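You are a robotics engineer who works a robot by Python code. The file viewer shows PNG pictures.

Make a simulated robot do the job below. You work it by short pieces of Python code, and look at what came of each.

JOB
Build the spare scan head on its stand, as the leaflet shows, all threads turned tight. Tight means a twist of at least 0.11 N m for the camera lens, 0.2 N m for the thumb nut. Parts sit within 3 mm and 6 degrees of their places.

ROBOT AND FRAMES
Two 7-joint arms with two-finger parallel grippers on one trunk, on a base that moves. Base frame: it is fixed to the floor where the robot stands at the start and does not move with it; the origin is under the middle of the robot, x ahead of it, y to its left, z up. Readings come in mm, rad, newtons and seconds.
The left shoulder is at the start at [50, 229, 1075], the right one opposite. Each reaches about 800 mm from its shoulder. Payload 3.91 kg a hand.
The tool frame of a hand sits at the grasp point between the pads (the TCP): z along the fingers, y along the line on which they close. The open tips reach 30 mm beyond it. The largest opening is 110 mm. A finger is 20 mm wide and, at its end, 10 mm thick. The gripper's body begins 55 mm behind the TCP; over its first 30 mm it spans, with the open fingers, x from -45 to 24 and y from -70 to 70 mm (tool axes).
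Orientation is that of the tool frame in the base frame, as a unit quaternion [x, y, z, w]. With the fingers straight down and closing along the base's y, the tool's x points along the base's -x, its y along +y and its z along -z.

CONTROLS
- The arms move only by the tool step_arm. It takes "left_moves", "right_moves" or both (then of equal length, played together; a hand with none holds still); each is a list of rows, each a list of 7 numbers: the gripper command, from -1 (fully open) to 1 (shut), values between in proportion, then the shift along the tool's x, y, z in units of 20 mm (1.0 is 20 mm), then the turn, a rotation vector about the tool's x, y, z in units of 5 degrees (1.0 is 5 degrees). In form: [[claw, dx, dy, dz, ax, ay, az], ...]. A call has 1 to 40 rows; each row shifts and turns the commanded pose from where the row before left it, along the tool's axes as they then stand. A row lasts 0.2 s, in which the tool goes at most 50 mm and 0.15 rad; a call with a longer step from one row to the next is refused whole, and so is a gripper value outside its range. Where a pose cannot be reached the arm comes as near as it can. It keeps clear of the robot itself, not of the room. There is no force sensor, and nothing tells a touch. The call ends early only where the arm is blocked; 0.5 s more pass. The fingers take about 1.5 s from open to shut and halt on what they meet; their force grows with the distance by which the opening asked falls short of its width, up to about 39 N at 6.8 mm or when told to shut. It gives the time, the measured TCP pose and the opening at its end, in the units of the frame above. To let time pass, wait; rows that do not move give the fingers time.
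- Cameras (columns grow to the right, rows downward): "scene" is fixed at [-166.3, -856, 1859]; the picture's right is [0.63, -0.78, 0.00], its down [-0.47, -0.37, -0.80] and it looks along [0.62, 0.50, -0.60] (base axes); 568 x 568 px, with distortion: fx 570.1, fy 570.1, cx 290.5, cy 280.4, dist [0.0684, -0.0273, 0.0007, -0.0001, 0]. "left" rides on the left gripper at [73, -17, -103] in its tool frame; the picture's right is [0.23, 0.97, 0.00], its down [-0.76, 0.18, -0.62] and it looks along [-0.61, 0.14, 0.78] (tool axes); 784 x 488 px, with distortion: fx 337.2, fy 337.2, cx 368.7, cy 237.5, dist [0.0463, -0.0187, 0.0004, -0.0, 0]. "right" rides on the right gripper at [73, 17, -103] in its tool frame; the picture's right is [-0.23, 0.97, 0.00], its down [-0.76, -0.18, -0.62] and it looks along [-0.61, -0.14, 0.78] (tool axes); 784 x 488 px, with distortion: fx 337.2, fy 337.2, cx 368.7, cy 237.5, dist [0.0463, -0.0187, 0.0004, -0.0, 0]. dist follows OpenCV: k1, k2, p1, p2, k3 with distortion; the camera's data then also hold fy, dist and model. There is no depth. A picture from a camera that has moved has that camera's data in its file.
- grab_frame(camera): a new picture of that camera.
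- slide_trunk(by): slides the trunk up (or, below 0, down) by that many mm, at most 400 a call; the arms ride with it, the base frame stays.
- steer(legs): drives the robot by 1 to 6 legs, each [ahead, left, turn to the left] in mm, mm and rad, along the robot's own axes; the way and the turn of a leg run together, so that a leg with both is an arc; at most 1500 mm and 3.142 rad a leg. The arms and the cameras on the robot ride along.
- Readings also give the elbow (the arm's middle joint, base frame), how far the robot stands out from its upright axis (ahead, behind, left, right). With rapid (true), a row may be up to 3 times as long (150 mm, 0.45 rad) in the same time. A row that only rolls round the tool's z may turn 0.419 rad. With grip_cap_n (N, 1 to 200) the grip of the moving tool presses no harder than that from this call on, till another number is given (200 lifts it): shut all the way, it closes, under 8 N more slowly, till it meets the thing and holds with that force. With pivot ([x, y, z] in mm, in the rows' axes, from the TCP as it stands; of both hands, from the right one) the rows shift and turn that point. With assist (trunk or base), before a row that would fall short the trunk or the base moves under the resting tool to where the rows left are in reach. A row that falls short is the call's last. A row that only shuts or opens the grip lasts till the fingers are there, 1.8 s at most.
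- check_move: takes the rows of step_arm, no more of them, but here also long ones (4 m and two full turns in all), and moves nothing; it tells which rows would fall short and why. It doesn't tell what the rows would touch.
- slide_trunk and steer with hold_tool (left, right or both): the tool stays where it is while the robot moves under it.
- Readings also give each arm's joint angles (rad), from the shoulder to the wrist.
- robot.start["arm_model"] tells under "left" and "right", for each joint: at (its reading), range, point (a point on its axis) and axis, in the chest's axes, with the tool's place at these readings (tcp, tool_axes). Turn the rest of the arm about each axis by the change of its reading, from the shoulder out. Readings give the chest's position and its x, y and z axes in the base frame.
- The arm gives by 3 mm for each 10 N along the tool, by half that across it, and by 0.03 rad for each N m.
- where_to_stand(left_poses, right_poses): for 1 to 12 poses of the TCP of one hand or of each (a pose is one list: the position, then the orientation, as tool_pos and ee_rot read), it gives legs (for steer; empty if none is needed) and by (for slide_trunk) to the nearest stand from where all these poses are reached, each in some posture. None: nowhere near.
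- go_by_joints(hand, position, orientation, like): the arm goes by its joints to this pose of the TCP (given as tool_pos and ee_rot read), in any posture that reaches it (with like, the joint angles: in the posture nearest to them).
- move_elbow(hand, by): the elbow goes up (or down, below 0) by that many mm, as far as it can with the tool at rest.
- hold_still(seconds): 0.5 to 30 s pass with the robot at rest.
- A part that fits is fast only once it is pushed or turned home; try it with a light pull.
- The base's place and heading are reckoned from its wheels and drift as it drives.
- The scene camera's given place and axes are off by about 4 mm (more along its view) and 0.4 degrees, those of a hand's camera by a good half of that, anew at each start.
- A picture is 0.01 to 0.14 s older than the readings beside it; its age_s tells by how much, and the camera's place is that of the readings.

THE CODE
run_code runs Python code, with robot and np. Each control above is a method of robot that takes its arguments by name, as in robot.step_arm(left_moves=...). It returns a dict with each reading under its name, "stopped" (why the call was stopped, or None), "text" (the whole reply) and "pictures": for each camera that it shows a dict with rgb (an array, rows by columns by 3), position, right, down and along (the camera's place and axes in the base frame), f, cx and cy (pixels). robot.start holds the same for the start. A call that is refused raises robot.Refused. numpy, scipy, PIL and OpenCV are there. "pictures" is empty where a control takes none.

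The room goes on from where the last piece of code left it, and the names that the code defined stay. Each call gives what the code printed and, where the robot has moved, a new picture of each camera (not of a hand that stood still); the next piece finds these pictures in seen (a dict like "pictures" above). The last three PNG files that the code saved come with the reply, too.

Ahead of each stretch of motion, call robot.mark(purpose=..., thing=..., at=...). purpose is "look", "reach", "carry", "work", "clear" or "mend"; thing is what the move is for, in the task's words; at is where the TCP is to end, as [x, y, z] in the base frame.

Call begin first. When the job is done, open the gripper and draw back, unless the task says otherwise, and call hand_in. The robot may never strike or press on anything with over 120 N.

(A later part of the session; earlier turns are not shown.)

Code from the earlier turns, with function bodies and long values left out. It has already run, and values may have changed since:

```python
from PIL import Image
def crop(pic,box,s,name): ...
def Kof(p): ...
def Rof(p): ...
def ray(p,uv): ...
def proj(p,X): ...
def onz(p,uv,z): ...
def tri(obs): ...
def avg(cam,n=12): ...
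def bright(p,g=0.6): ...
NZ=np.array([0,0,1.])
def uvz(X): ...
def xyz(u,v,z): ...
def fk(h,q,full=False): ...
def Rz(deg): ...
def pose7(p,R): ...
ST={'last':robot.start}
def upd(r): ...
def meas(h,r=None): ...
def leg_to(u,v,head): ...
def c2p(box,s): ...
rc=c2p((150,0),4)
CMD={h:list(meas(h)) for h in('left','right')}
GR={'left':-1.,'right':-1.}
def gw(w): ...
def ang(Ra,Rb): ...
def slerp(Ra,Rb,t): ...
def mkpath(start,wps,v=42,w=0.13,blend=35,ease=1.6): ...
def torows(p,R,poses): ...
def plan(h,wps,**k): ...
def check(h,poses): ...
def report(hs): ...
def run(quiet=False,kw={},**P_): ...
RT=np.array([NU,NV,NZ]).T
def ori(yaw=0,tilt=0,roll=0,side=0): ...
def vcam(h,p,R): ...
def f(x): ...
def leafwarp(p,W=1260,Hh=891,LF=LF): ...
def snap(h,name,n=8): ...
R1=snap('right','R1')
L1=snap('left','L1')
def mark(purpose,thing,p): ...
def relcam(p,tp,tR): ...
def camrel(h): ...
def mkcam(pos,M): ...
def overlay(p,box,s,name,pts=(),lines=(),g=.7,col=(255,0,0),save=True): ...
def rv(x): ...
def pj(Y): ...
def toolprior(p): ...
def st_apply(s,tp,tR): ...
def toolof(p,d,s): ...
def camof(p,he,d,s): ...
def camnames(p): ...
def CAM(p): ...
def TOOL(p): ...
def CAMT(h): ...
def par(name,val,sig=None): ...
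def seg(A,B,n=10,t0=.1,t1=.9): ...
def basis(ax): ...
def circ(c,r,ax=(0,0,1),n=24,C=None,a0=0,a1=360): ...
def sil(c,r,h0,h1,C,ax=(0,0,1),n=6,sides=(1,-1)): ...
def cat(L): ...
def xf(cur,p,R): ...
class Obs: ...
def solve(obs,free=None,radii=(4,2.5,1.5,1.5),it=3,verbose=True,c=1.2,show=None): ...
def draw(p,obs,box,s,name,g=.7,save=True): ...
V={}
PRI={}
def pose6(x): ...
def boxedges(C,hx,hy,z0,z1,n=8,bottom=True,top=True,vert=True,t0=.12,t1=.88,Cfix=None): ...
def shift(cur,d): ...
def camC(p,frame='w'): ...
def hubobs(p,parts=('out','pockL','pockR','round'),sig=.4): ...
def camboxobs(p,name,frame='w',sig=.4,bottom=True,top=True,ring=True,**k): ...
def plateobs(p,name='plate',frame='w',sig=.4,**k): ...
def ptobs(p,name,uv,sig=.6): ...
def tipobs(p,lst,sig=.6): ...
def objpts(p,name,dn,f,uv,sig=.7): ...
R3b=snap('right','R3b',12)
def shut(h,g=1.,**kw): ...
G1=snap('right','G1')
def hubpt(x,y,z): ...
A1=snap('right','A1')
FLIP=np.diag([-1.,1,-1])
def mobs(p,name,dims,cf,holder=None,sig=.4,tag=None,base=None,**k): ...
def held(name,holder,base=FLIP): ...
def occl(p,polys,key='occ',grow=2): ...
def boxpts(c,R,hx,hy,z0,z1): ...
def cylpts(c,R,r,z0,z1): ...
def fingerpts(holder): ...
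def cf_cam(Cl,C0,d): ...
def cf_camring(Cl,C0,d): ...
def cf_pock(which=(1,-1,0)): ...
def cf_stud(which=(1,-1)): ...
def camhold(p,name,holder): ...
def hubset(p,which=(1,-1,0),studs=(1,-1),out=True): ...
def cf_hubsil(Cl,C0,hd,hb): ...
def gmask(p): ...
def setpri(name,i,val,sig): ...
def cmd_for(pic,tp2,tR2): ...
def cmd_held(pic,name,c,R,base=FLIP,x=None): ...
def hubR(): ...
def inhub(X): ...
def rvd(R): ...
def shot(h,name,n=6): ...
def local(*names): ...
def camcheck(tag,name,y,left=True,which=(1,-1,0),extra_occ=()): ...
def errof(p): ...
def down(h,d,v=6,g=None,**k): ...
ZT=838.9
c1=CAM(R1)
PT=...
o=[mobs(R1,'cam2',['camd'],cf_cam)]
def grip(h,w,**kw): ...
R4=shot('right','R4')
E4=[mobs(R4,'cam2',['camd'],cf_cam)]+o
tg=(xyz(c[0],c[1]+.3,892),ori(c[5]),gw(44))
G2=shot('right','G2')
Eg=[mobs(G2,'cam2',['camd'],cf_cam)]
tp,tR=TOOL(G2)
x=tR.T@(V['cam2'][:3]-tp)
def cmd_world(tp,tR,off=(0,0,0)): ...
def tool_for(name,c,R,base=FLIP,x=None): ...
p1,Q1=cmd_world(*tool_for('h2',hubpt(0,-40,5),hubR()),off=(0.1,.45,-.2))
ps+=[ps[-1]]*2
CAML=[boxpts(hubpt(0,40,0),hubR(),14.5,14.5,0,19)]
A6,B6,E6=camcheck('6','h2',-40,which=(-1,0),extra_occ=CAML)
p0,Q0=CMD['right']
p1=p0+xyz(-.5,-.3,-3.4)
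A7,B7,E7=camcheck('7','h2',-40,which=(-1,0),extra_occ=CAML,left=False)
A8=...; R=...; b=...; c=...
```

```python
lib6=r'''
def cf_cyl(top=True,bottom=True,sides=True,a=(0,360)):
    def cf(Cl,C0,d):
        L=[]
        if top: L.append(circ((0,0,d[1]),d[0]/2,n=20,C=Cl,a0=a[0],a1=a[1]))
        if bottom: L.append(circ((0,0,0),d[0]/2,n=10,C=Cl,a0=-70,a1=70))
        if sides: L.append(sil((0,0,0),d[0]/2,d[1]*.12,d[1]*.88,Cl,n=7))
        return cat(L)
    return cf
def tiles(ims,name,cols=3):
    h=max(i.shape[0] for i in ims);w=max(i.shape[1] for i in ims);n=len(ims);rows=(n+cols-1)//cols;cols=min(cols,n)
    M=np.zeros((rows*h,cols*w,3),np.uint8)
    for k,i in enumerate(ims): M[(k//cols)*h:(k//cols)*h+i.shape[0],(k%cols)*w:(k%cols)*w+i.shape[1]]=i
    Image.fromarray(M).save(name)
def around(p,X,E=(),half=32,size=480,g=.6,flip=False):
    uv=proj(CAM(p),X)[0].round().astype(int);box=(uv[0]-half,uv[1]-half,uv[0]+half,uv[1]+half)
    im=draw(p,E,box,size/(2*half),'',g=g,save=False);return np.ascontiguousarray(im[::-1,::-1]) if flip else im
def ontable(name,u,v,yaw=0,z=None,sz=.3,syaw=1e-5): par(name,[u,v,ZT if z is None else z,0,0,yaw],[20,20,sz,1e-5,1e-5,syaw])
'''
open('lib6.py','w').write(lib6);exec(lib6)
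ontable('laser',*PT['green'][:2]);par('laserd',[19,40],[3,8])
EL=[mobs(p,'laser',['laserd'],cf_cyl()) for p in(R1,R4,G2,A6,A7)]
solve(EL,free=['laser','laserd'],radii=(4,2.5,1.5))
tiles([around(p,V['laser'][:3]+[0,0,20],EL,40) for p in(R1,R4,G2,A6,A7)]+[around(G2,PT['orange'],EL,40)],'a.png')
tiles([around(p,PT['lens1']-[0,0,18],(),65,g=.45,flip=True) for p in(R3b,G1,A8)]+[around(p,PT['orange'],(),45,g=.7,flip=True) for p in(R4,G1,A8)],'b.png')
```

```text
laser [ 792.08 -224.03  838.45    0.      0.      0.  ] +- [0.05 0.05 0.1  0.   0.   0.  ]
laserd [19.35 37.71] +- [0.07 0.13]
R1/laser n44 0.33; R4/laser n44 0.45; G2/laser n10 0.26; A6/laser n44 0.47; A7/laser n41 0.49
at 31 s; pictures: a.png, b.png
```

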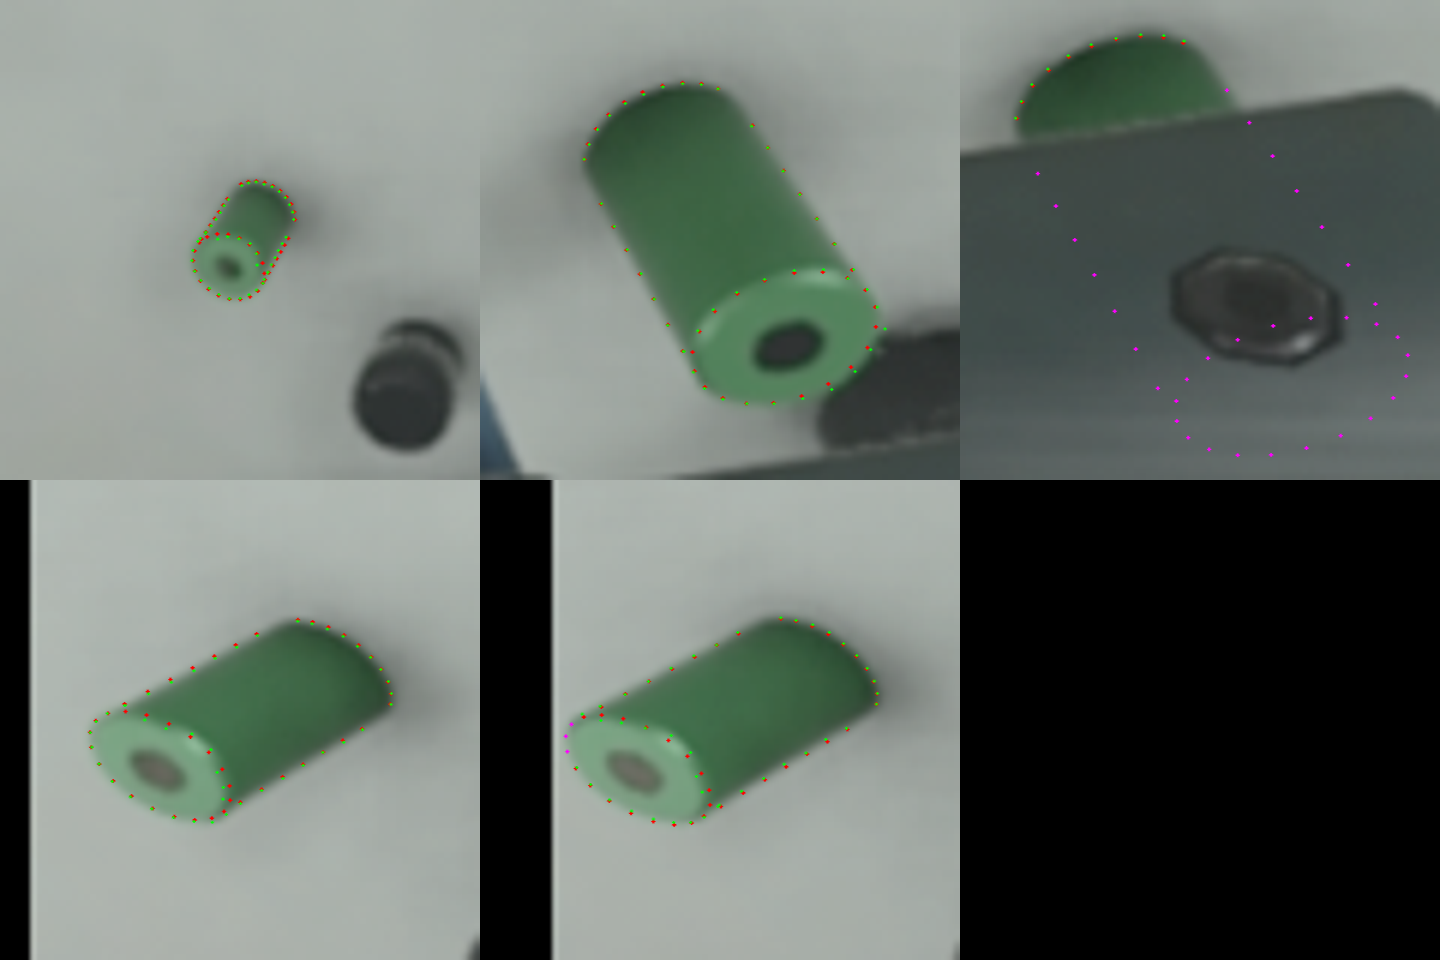

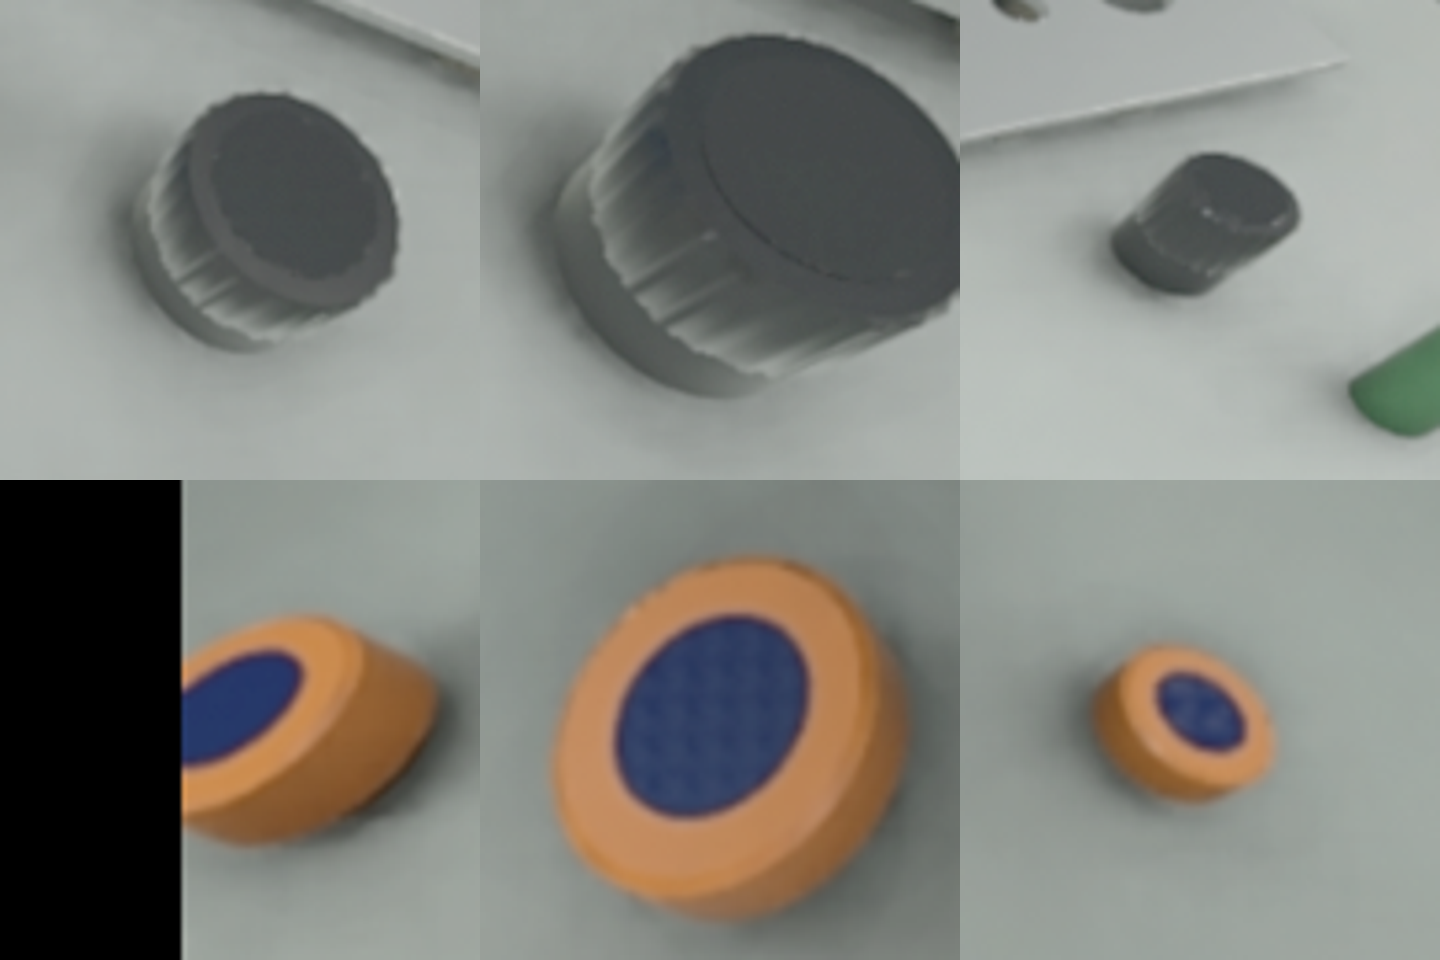

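```python
def release(h,w,thing,lift=2.):
    p0,Q0=CMD[h];mark('clear',thing,p0-Q0[:,2]*45)
    run(**{h:[(p0-Q0[:,2]*lift*.7,Q0,gw(w)),(p0-Q0[:,2]*lift,Q0,gw(w))]},quiet=True)
release('right',40,'camera module',3.5)
p0,Q0=CMD['right'];c=V['laser']
tg=(xyz(c[0],c[1],895),ori(65),gw(36))
ps=plan('right',[(p0+[0,0,50],Q0,gw(40),25),(xyz(785,-40,1115),ori(25),gw(38)),(xyz(c[0],c[1],1000),ori(65),gw(36)),(xyz(c[0],c[1],925),ori(65),gw(36),30)],blend=50)
print(check('right',ps));mark('reach','laser module',tg[0])
run(right=ps)
R5=shot('right','R5');E5=[mobs(R5,'laser',['laserd'],cf_cyl())]
solve(E5+EL,free=['laser','laserd','d_R5'],radii=(4,2.5,1.5));print(*errof(R5))
draw(R5,E5,(100,0,660,300),2.6,'a.png');
```

```text
every row is in reach
right t 35.7 uvz [ 792.55 -224.44  924.8 ] err [ 0.47 -0.4  -0.2 ] rot err deg [0.1  0.05 0.01] w 37.1 q [1.962, 1.105, -1.929, 1.798, 1.738, -1.529, -0.478] elbow [ 542.2  -392.03 1124.9 ] chest z 1071.1
d_R5 [ 0.64 -0.7  -0.6  -0.01 -0.01  0.  ] +- [0.15 0.17 0.38 0.07 0.07 0.08]
laser [ 792.07 -224.02  838.51    0.      0.      0.  ] +- [0.05 0.05 0.09 0.   0.   0.  ]
laserd [19.45 37.7 ] +- [0.06 0.12]
R5/laser n44 0.41; R1/laser n44 0.34; R4/laser n44 0.43; G2/laser n10 0.24; A6/laser n44 0.48; A7/laser n41 0.49
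[ 1.16 -0.5  -0.95] [-0.06  0.03  0.  ]
at 36 s; pictures: scene, right, a.png
```

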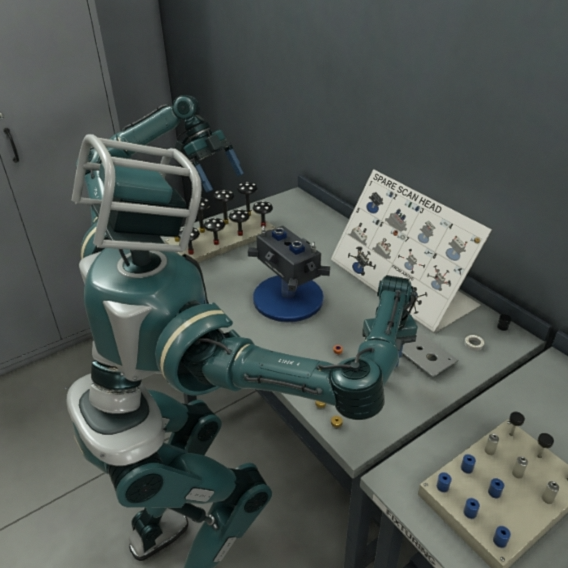

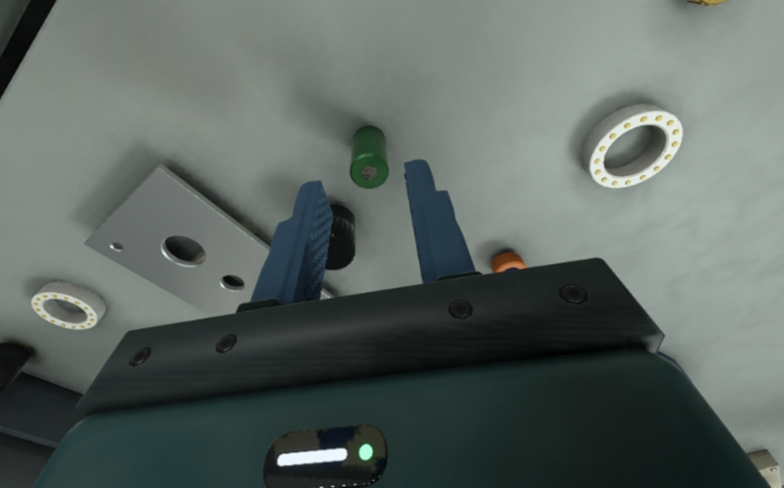

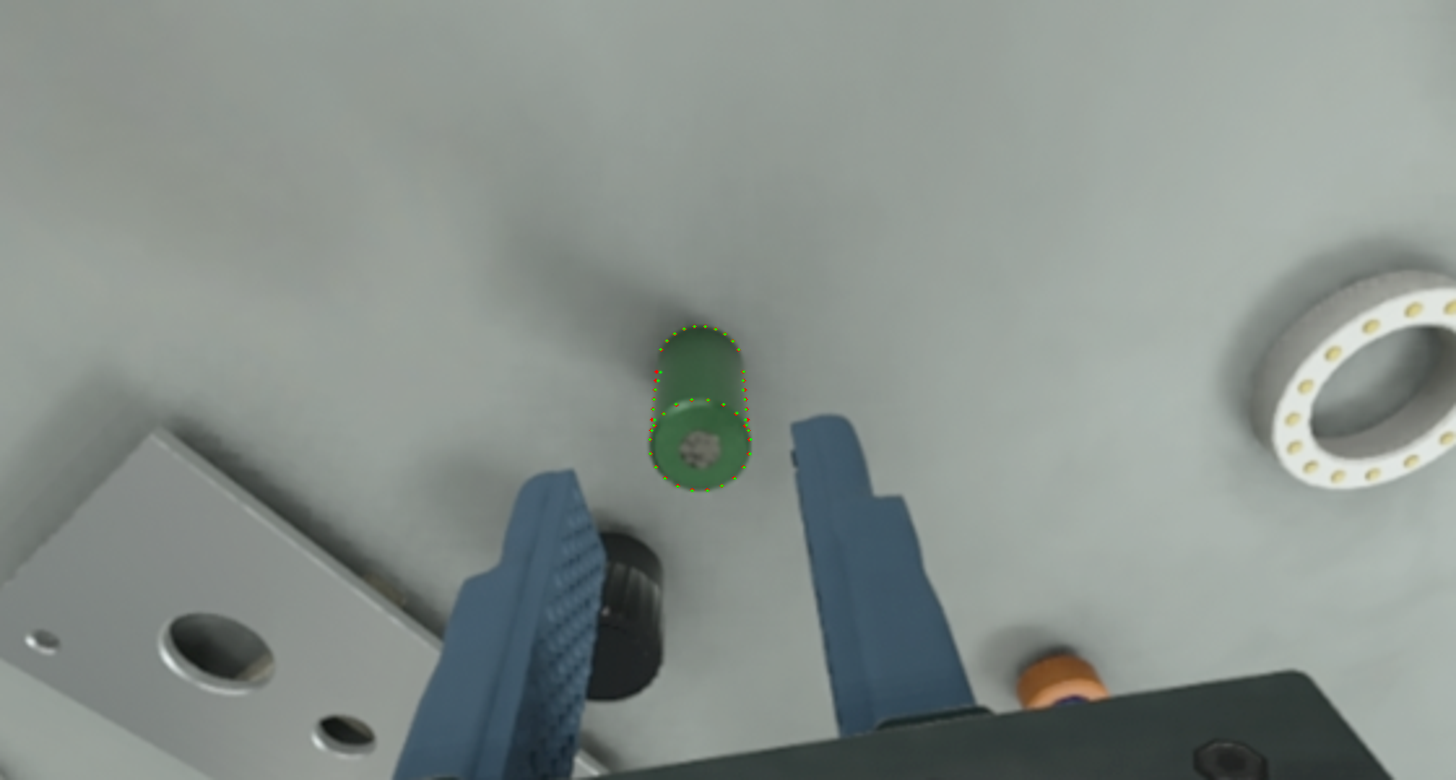

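```python
_mk=mkpath
def mkpath(start,wps,**k):
    """as before, but the grip changes in one step at the start of a leg"""
    idx=[(x[0],x[1],float(i+1))+tuple(x[3:]) for i,x in enumerate(wps)]
    out=_mk((start[0],start[1],0.),idx,**k);gs=[x[2] for x in wps]
    return [(p,R,gs[int(np.clip(np.ceil(t-.08)-1,0,len(gs)-1))]) for p,R,t in out]
c=V['laser'];tg=(xyz(c[0]-.7,c[1]+.3,895.6),ori(65),GR['right'])
run(right=plan('right',[tg],v=18))
G3=shot('right','G3');Eg=[mobs(G3,'laser',['laserd'],cf_cyl())]
solve(Eg,free=['d_G3'],radii=(3,2,1.5),verbose=False)
tp,tR=TOOL(G3);x=tR.T@(V['laser'][:3]-tp);print('in tool',x,rvd(tR.T@FLIP@np.eye(3)@tR@tR.T),*errof(G3))
assert np.abs(x[:2]).max()<2.5
shut('right')
par('h3',[x[0],0,x[2],0,0,0],[.4,.3,.5,.3,.4,1e-5])
p1,Q1=cmd_world(*tool_for('h3',hubpt(0,0,5),hubR()@Rz(65)),off=(0.6,.5,-.2))
p0,Q0=CMD['right']
ps=plan('right',[(p0+[0,0,60],Q0,1,30),(xyz(785,-100,1120),Q0,1),(p1+[0,0,50],Q1,1),(p1,Q1,1,18)],blend=55);ps+=[ps[-1]]*2
print(check('right',ps));mark('carry','laser module',p1-[0,0,29])
run(right=ps)
CAMS=[boxpts(hubpt(0,y,0),hubR(),14.5,14.5,0,19) for y in(40,-40)]
def cf_camtop(Cl,C0,d,e):
    L=[]
    for y,x in((40,e[:4]),(-40,e[4:])):
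        h=d[0]/2;cs=[(-h,-h),(h,-h),(h,h),(-h,h)];M=[];c=np.array([x[0],y+x[1],x[2]]);Cy=C0-[0,y,0];vis=[Cy[1]<-h,Cy[0]>h,Cy[1]>h,Cy[0]<-h]
        for i in range(4):
            a,b=cs[i],cs[(i+1)%4]
            if vis[i]: M.append(seg((*a,0),(*b,0),10,.05,.95))
        M.append(boxedges(None,h,h,-12,0,4,False,False,True,Cfix=Cy))
        L.append(xf(cat(M),c,rv([0,0,x[3]])))
    return cat(L)
par('camin',[0,0,14,0,0,0,14,0],[.3,.3,2,1]*2)
def lascheck(tag):
    A=shot('right','A'+tag);B=shot('left','B'+tag);c,R=held('h3',A);L=[cylpts(c,R,9.8,max(0,-inhub(c)[2]),38)]
    occl(A,L+CAMS);occl(B,L+CAMS+fingerpts(A));V['d_B'+tag]=V['d_B6']+np.r_[B6['tp']-B['tp'],0,0,0]
    E=hubset(A,(0,))+hubset(B,(),(1,))+[mobs(A,'h3',['laserd'],cf_cyl(),A),mobs(B,'h3',['laserd'],cf_cyl(top=False),A,occ=occl(B,fingerpts(A)+CAMS[:1],key=None,grow=1))]
    solve(E,free=['d_A'+tag,'d_B'+tag],radii=(4,2.5),verbose=False);return A,B,E
A9,B9,E9=lascheck('9')
solve(E9,free=['d_A9','d_B9','h3'],radii=(2,1.5))
c,R=held('h3',A9);print('bottom in hub',inhub(c),R[:,2],*errof(A9))
o=[mobs(A9,'hub',['camd','camin'],cf_camtop,occ=occl(A9,[cylpts(c,R,9.8,0,38)],key=None))];solve(o,free=['camin'],radii=(2.5,1.5))
draw(A9,E9+o,(200,0,560,280),4,'a.png');draw(B9,E9,(280,130,400,240),8,'b.png');
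```

```text
right t 36.9 uvz [ 791.74 -224.14  894.4 ] err [ 0.37 -0.43 -1.2 ] rot err deg [0.1  0.05 0.01] w 37.1 q [1.901, 1.11, -1.944, 1.81, 1.695, -1.464, -0.469] elbow [ 546.11 -392.29 1114.8 ] chest z 1071.1
in tool [-0.03  0.62 55.94] [-0.01 -0.07 64.96] [ 1.29 -0.54 -1.15] [-0.04  0.05 -0.04]
width 18.3 t 37.7
every row is in reach
right t 41.6 uvz [ 789.92  163.55 1087.4 ] err [ 1.07  0.05 -1.29] rot err deg [-0.12  0.07  0.09] w 18.3 q [2.135, 0.005, -1.702, 1.19, 2.142, -1.67, 0.026] elbow [ 656.94 -104.28 1237.9 ] chest z 1074.1
d_A9 [-0.23  0.21 -0.27 -0.01  0.02  0.07] +- [0.09 0.09 0.12 0.07 0.07 0.05]
d_B9 [-0.14  0.34 -0.23  0.01 -0.02  0.07] +- [0.28 0.45 0.33 0.06 0.07 0.07]
h3 [ 0.17  0.08 55.4  -0.15 -0.04  0.  ] +- [0.15 0.1  0.31 0.22 0.19 0.  ]
A9/pock n5 0.56; A9/sil n22 0.35; A9/stud n57 0.42; B9/sil n18 0.46; B9/stud n23 0.49; A9/h3 n24 0.48; B9/h3 n8 0.37
bottom in hub [-0.18 -0.47  4.74] [ 0. -0.  1.] [ 0.7   0.22 -1.01] [-0.05  0.13 -0.  ]
camin [ 0.    0.   14.    0.   -0.27 -0.09 14.53  0.13] +- [0.3  0.3  2.   1.   0.16 0.06 0.73 0.23]
A9/hub n28 0.46
at 42 s; pictures: scene, right, a.png, b.png
```

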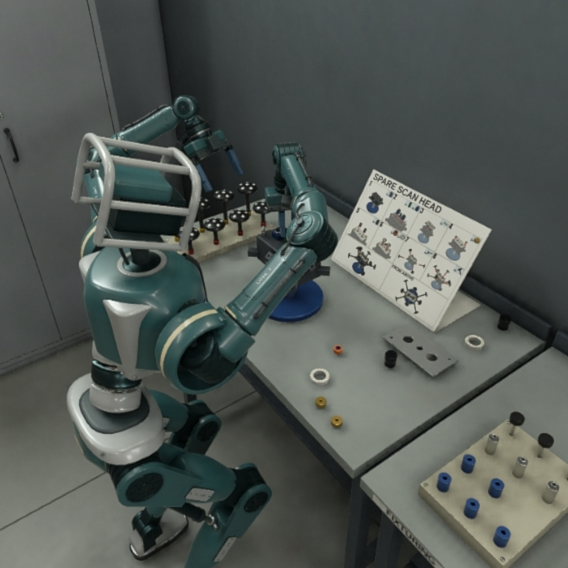

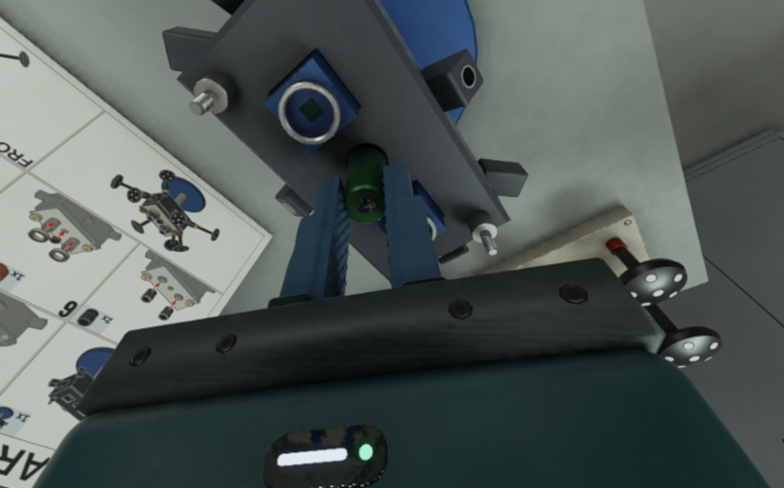

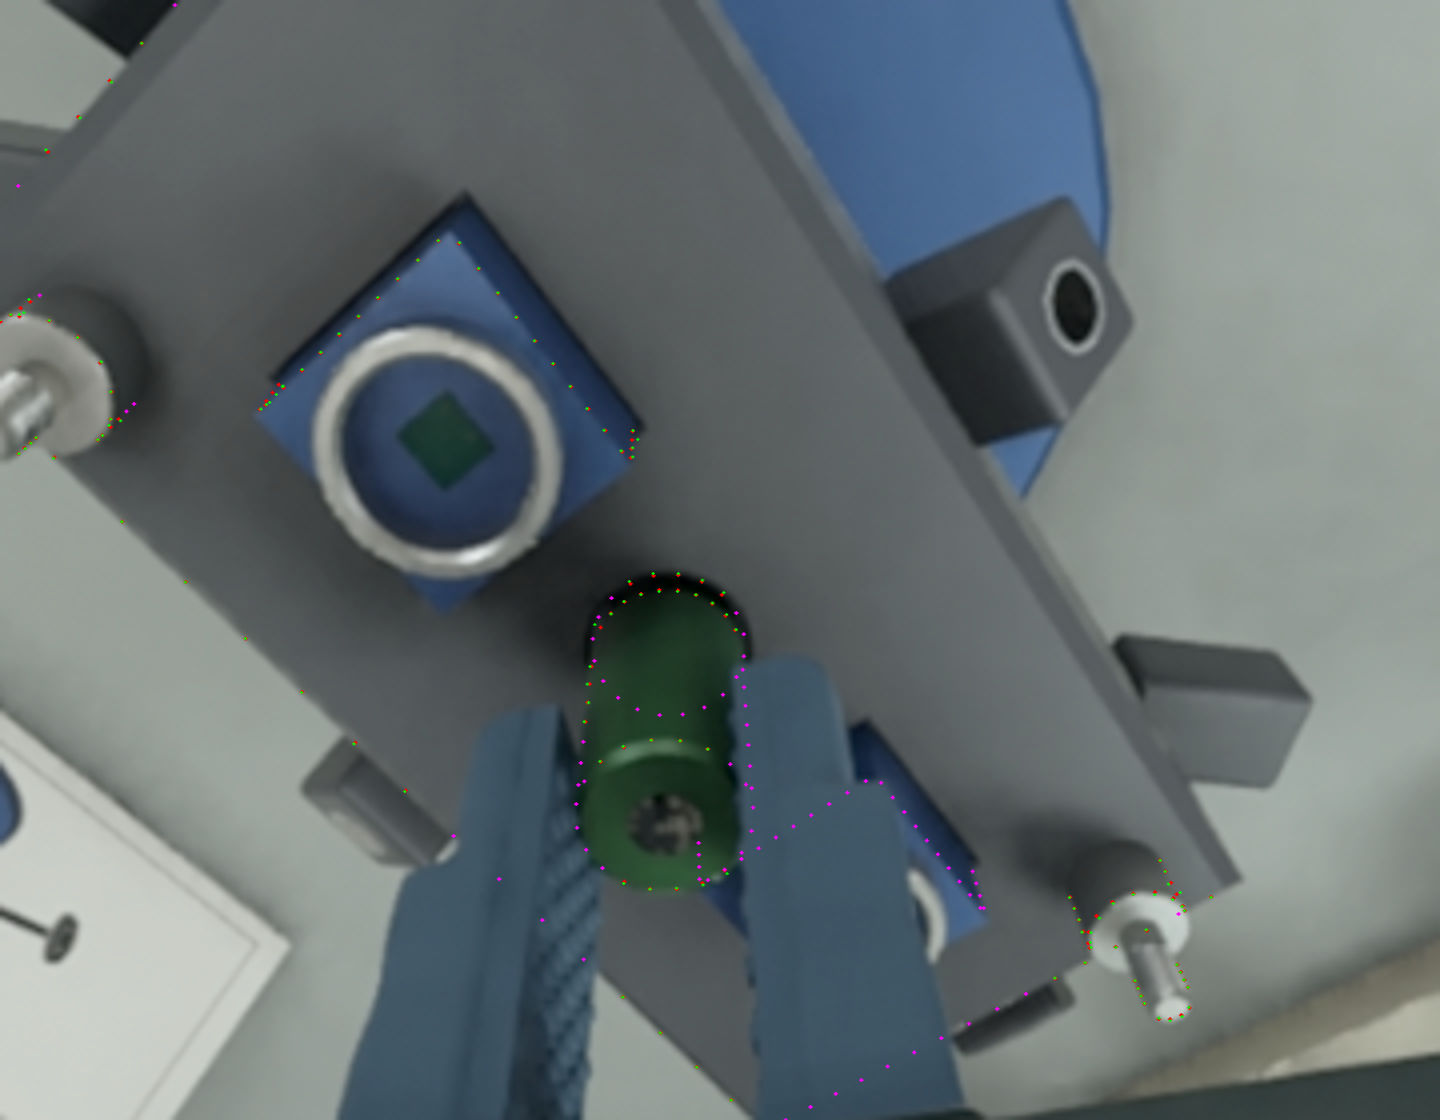

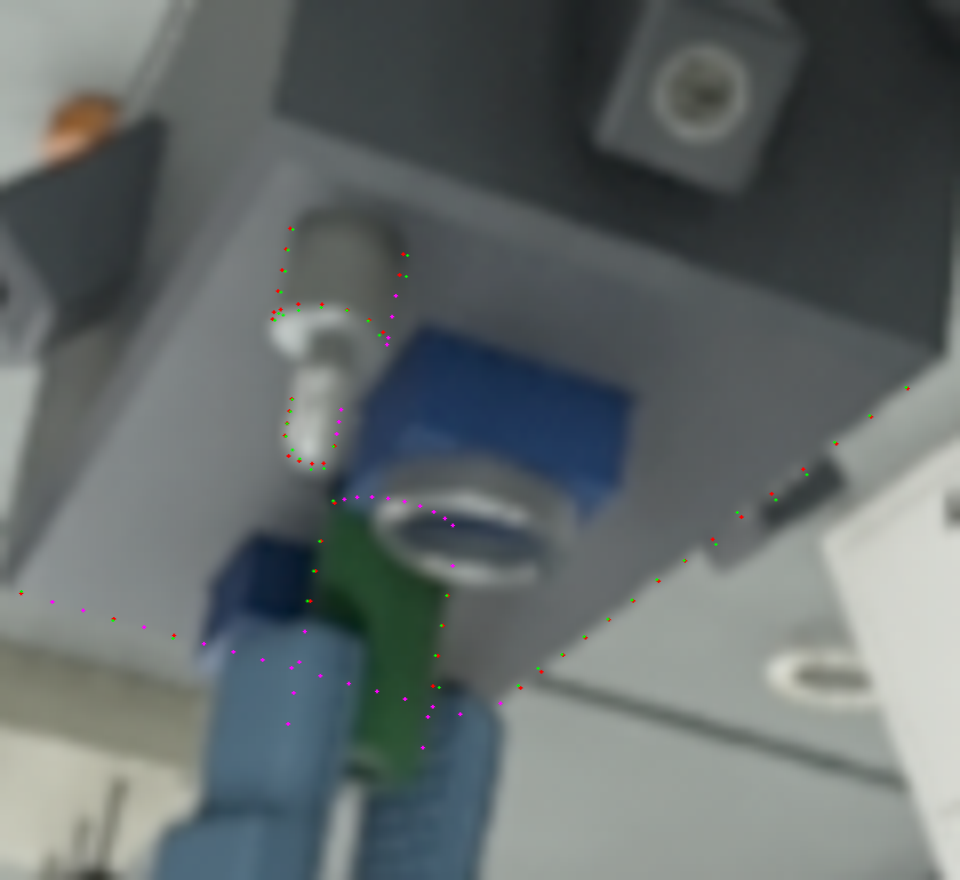

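```python
def ease_in(h,dl,first,total,ax=NZ*-1):
    p0,Q0=CMD[h];g=GR[h];ax=np.array(ax,float)
    ds=[first*.5,first,first+1.7];x=first+1.7
    while x<total-.01: x=min(total,x+2.7);ds.append(x)
    return run(**{h:[(p0+dl*(.8 if i==0 else 1)+ax*d,Q0,g) for i,d in enumerate(ds)]})
ease_in('right',xyz(.2,.45,0),2.8,9.7)
A10,B10,E10=lascheck('10');c,R=held('h3',A10);b=inhub(c);print('bottom in hub',b,*errof(A10))
if b[2]<-3.5:
    down('right',b[2]+25.5,7)
    A11,B11,E11=lascheck('11');c,R=held('h3',A11);b=inhub(c);print('bottom in hub',b,*errof(A11))
    draw(A11,E11,(200,0,560,280),4,'a.png')
```

```text
right t 42.9 uvz [ 788.99  164.64 1079.  ] err [-0.06  0.69  0.01] rot err deg [-0.12  0.07  0.09] w 18.3 q [2.121, 0.009, -1.707, 1.211, 2.129, -1.653, 0.035] elbow [ 660.54 -107.11 1235.6 ] chest z 1074.1
bottom in hub [-0.38  0.07 -4.28] [ 0.27  0.36 -0.32] [-0.09  0.1   0.07]
right t 44.2 uvz [ 788.72  163.73 1059.7 ] err [-0.33 -0.22  1.94] rot err deg [-0.07 -0.03  0.09] w 18.3 q [2.091, 0.021, -1.716, 1.253, 2.105, -1.616, 0.056] elbow [ 668.1 -110.4 1222.4] chest z 1074.2
bottom in hub [ -0.29   0.05 -22.74] [0.23 0.26 2.44] [-0.01 -0.02  0.05]
at 44 s; pictures: scene, right, a.png
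```

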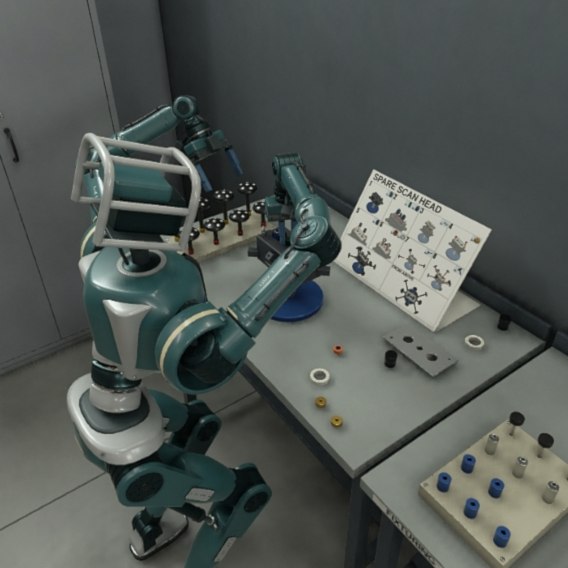

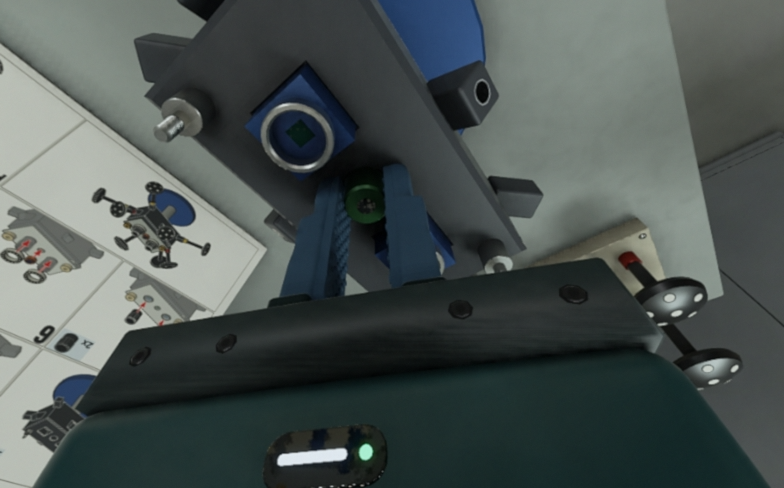

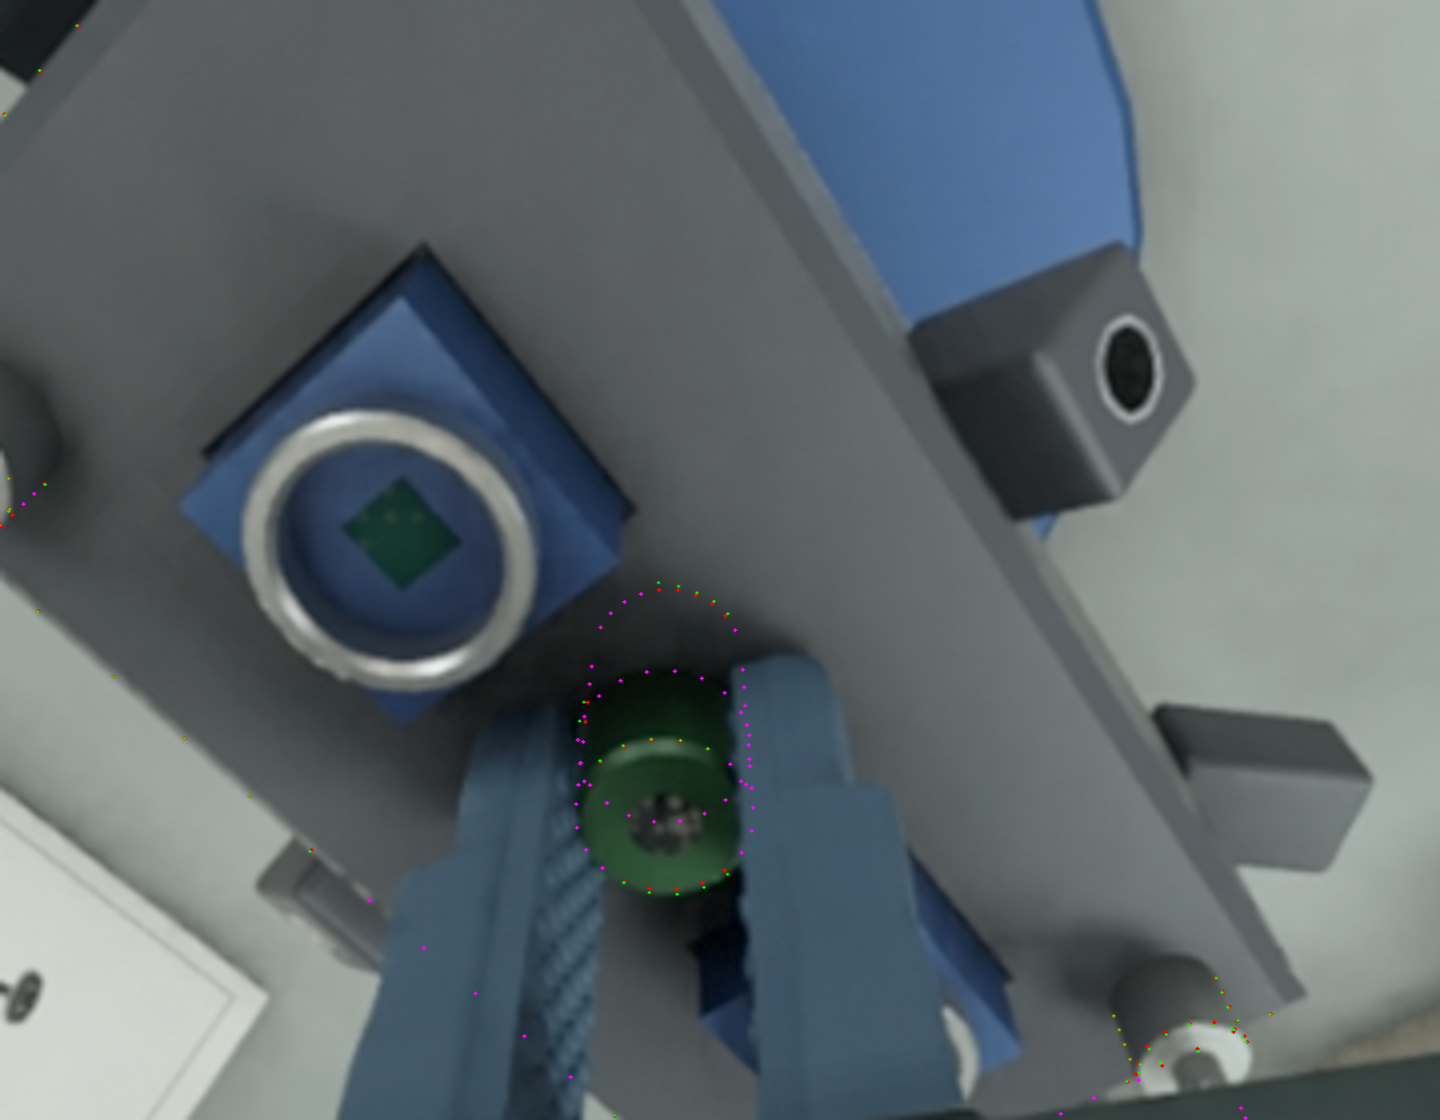

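```python
release('right',32,'laser module',2.5)
p0,Q0=CMD['right'];c=V['plate']
tg=(xyz(c[0],c[1],930),ori(90+c[5]),-1,30)
ps=plan('right',[(p0+[0,0,50],Q0,GR['right'],25),(xyz(860,-60,1110),ori(80),-1),(xyz(c[0],c[1],1000),tg[1],-1),tg],blend=50)
print(check('right',ps));mark('reach','cover plate',xyz(c[0],c[1],876))
run(right=ps)
R6=shot('right','R6')
crop(bright(R6,.7),(180,0,580,300),3.6,'a.png')
```

```text
every row is in reach
right t 48.9 uvz [ 933.39 -205.67  928.8 ] err [-1.35 -1.4  -1.2 ] rot err deg [0.2  0.3  0.24] w 109.3 q [1.789, 0.661, -1.834, 1.068, 1.777, -1.541, -1.203] elbow [ 647.1  -296.61 1123.3 ] chest z 1073.6
at 49 s; pictures: scene, right, a.png
```

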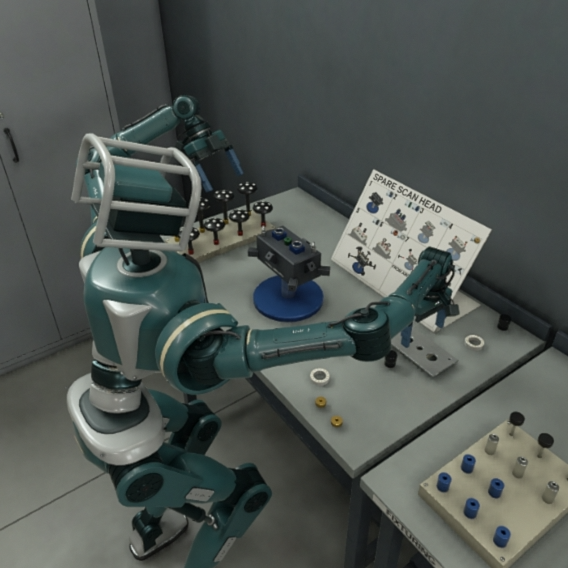

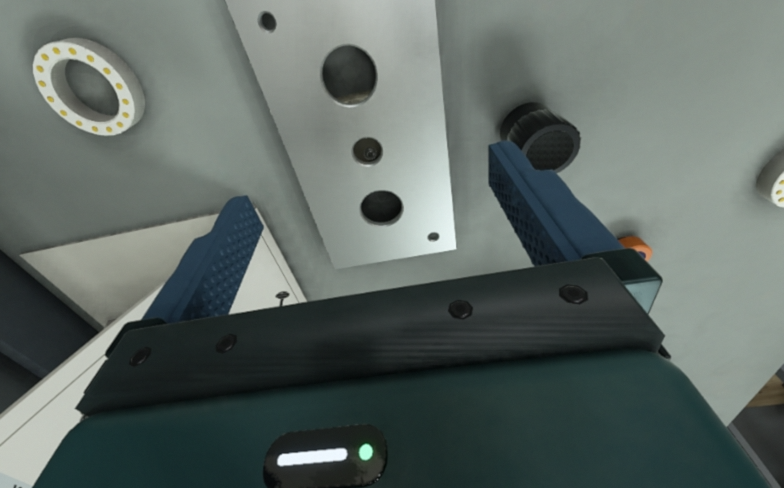

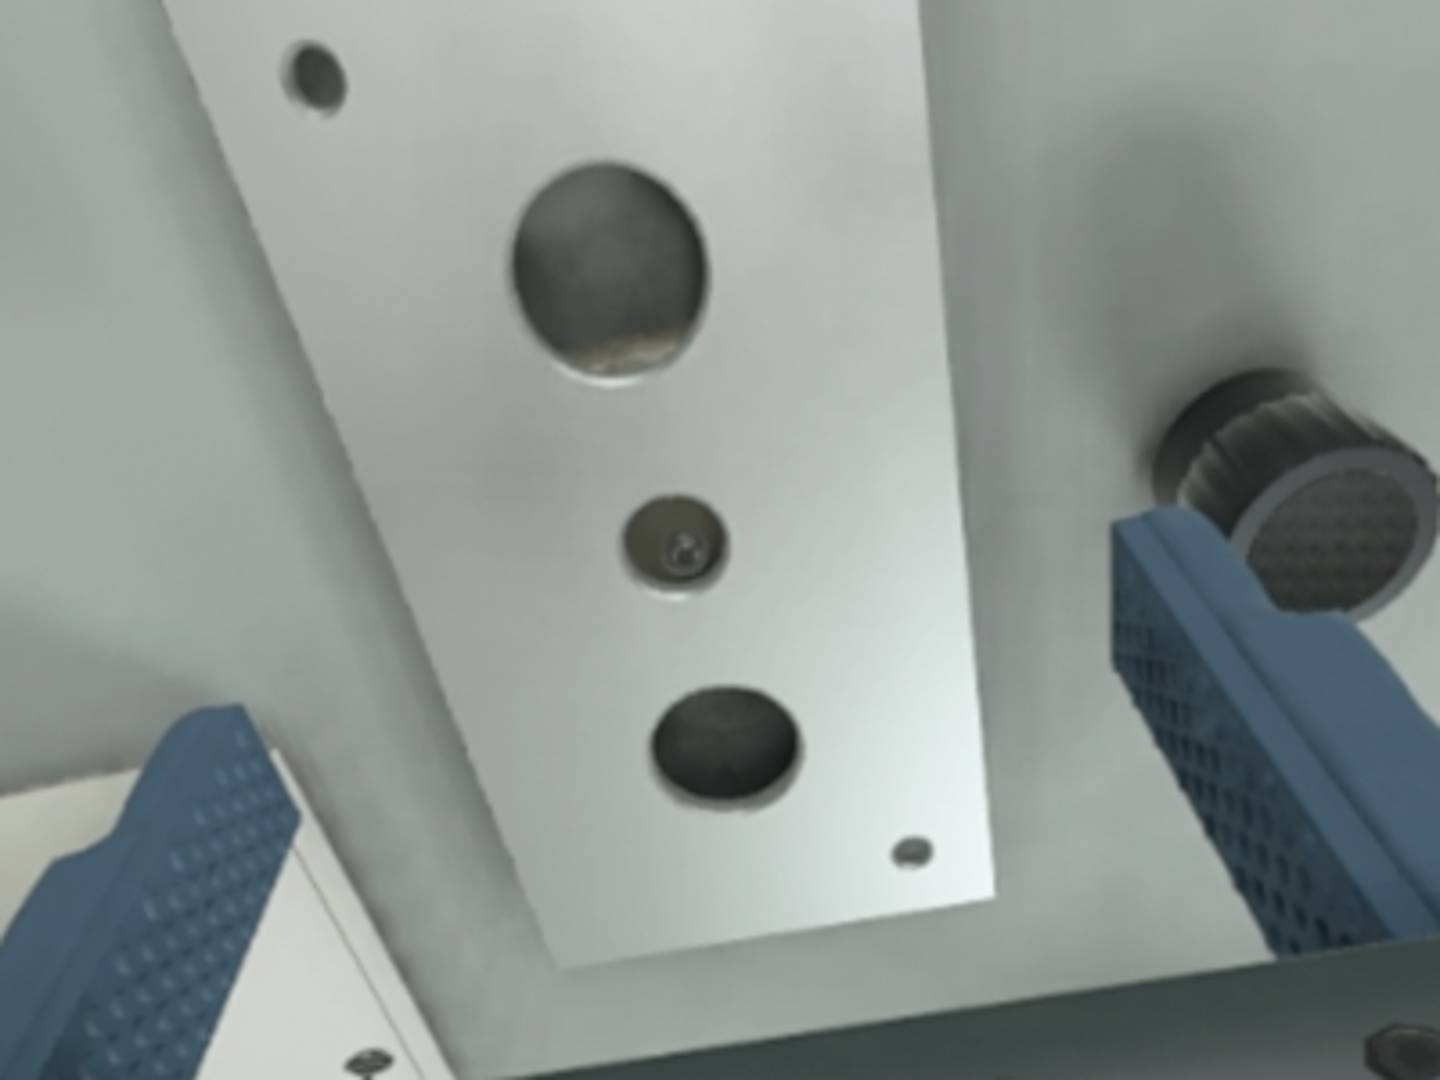

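```python
lib7=r'''
def cf_plate(holes=True,edges=True,small=True):
    def cf(Cl,C0,d):
        L=[];hx,hy=d[0]/2,d[1]/2;cs=[(-hx,-hy),(hx,-hy),(hx,hy),(-hx,hy)];vis=[C0[1]<-hy,C0[0]>hx,C0[1]>hy,C0[0]<-hx]
        if edges:
            for i in range(4):
                if not vis[i]: L.append(seg((*cs[i],0),(*cs[(i+1)%4],0),18,.04,.96))
        hl=([(0,d[2],d[3]/2),(0,-d[2],d[3]/2),(0,0,d[4]/2)] if holes else [])+([(-30,70,d[6]/2),(30,-70,d[6]/2)] if small else [])
        for x,y,r in hl:
            n=8 if r>5 else 4
            L+=[circ((x,y,0),r,n=n,C=Cl,a0=-65,a1=65),circ((x,y,-d[5]),r,n=n,C=Cl,a0=120,a1=240)]
        return cat(L)
    return cf
def cf_lens(top=True,bottom=True,sides=True):
    """d: barrel dia, height, foot dia, foot height, glass dia"""
    def cf(Cl,C0,d):
        L=[]
        if top: L.append(circ((0,0,d[1]),d[0]/2,n=14,C=Cl,a0=95,a1=265))
        if bottom: L.append(circ((0,0,0),d[2]/2,n=10,C=Cl,a0=-60,a1=60))
        if sides: L.append(sil((0,0,0),d[0]/2,d[3]+3,d[1]-3,Cl,n=6))
        return cat(L)
    return cf
'''
open('lib7.py','w').write(lib7);exec(lib7)
par('plated',[90,170,40,28,17,2.5,7],[1,1,.03,2,2,1,1]);PRI['plate'][1][3:5]=.05
EP=[mobs(p,'plate',['plated'],cf_plate()) for p in(R6,R3b,G1,R5,A1,A6)]
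solve(EP[:1],free=['d_R6'],radii=(5,3),verbose=False)
solve(EP,free=['plate','plated','d_R6'],radii=(2.5,1.5,1.5));print(*errof(R6))
ontable('lens1',*PT['lens1'][:2]);par('lensd',[30,36,28,10,24],[3,5,3,1e-5,1e-5])
EN=[mobs(p,'lens1',['lensd'],cf_lens()) for p in(R1,L1,R6,R3b,G1,A1,A6,A7)]
solve(EN,free=['lens1','lensd'],radii=(5,3,2,1.5))
draw(R6,EP+EN,(200,0,600,280),3.6,'a.png');draw(G1,EP+EN,(0,50,330,320),4,'b.png');
tiles([around(p,V['lens1'][:3]+[0,0,18],EN,36,g=.4,flip=True) for p in(L1,A1,A6)],'c.png')
```

```text
d_R6 [ 0.76  0.25  0.21 -0.06 -0.02  0.09] +- [0.13 0.11 0.18 0.07 0.07 0.05]
plate [ 935.11 -204.4   854.47    0.     -0.03    0.86] +- [0.08 0.04 0.07 0.03 0.04 0.04]
plated [ 89.74 170.06  40.03  27.22  16.65   0.75   6.78] +- [0.11 0.1  0.02 0.08 0.1  0.09 0.13]
R6/plate n116 0.53; R3b/plate n77 0.21; G1/plate n59 0.19; R5/plate n62 0.23; A1/plate n91 0.33; A6/plate n90 0.51
[-0.09 -1.15 -0.16] [-0.33 -0.26 -0.17]
lens1 [ 844.3  -194.08  840.73    0.      0.      0.  ] +- [0.04 0.04 0.21 0.   0.   0.  ]
lensd [28.4 34.4 26.6 10.  24. ] +- [0.07 0.23 0.21 0.   0.  ]
R1/lens1 n36 0.35; L1/lens1 n33 0.51; R6/lens1 n22 1.04; R3b/lens1 n36 0.70; G1/lens1 n35 0.75; A1/lens1 n36 0.49; A6/lens1 n36 0.65; A7/lens1 n36 0.42
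at 49 s; pictures: a.png, b.png, c.png
```

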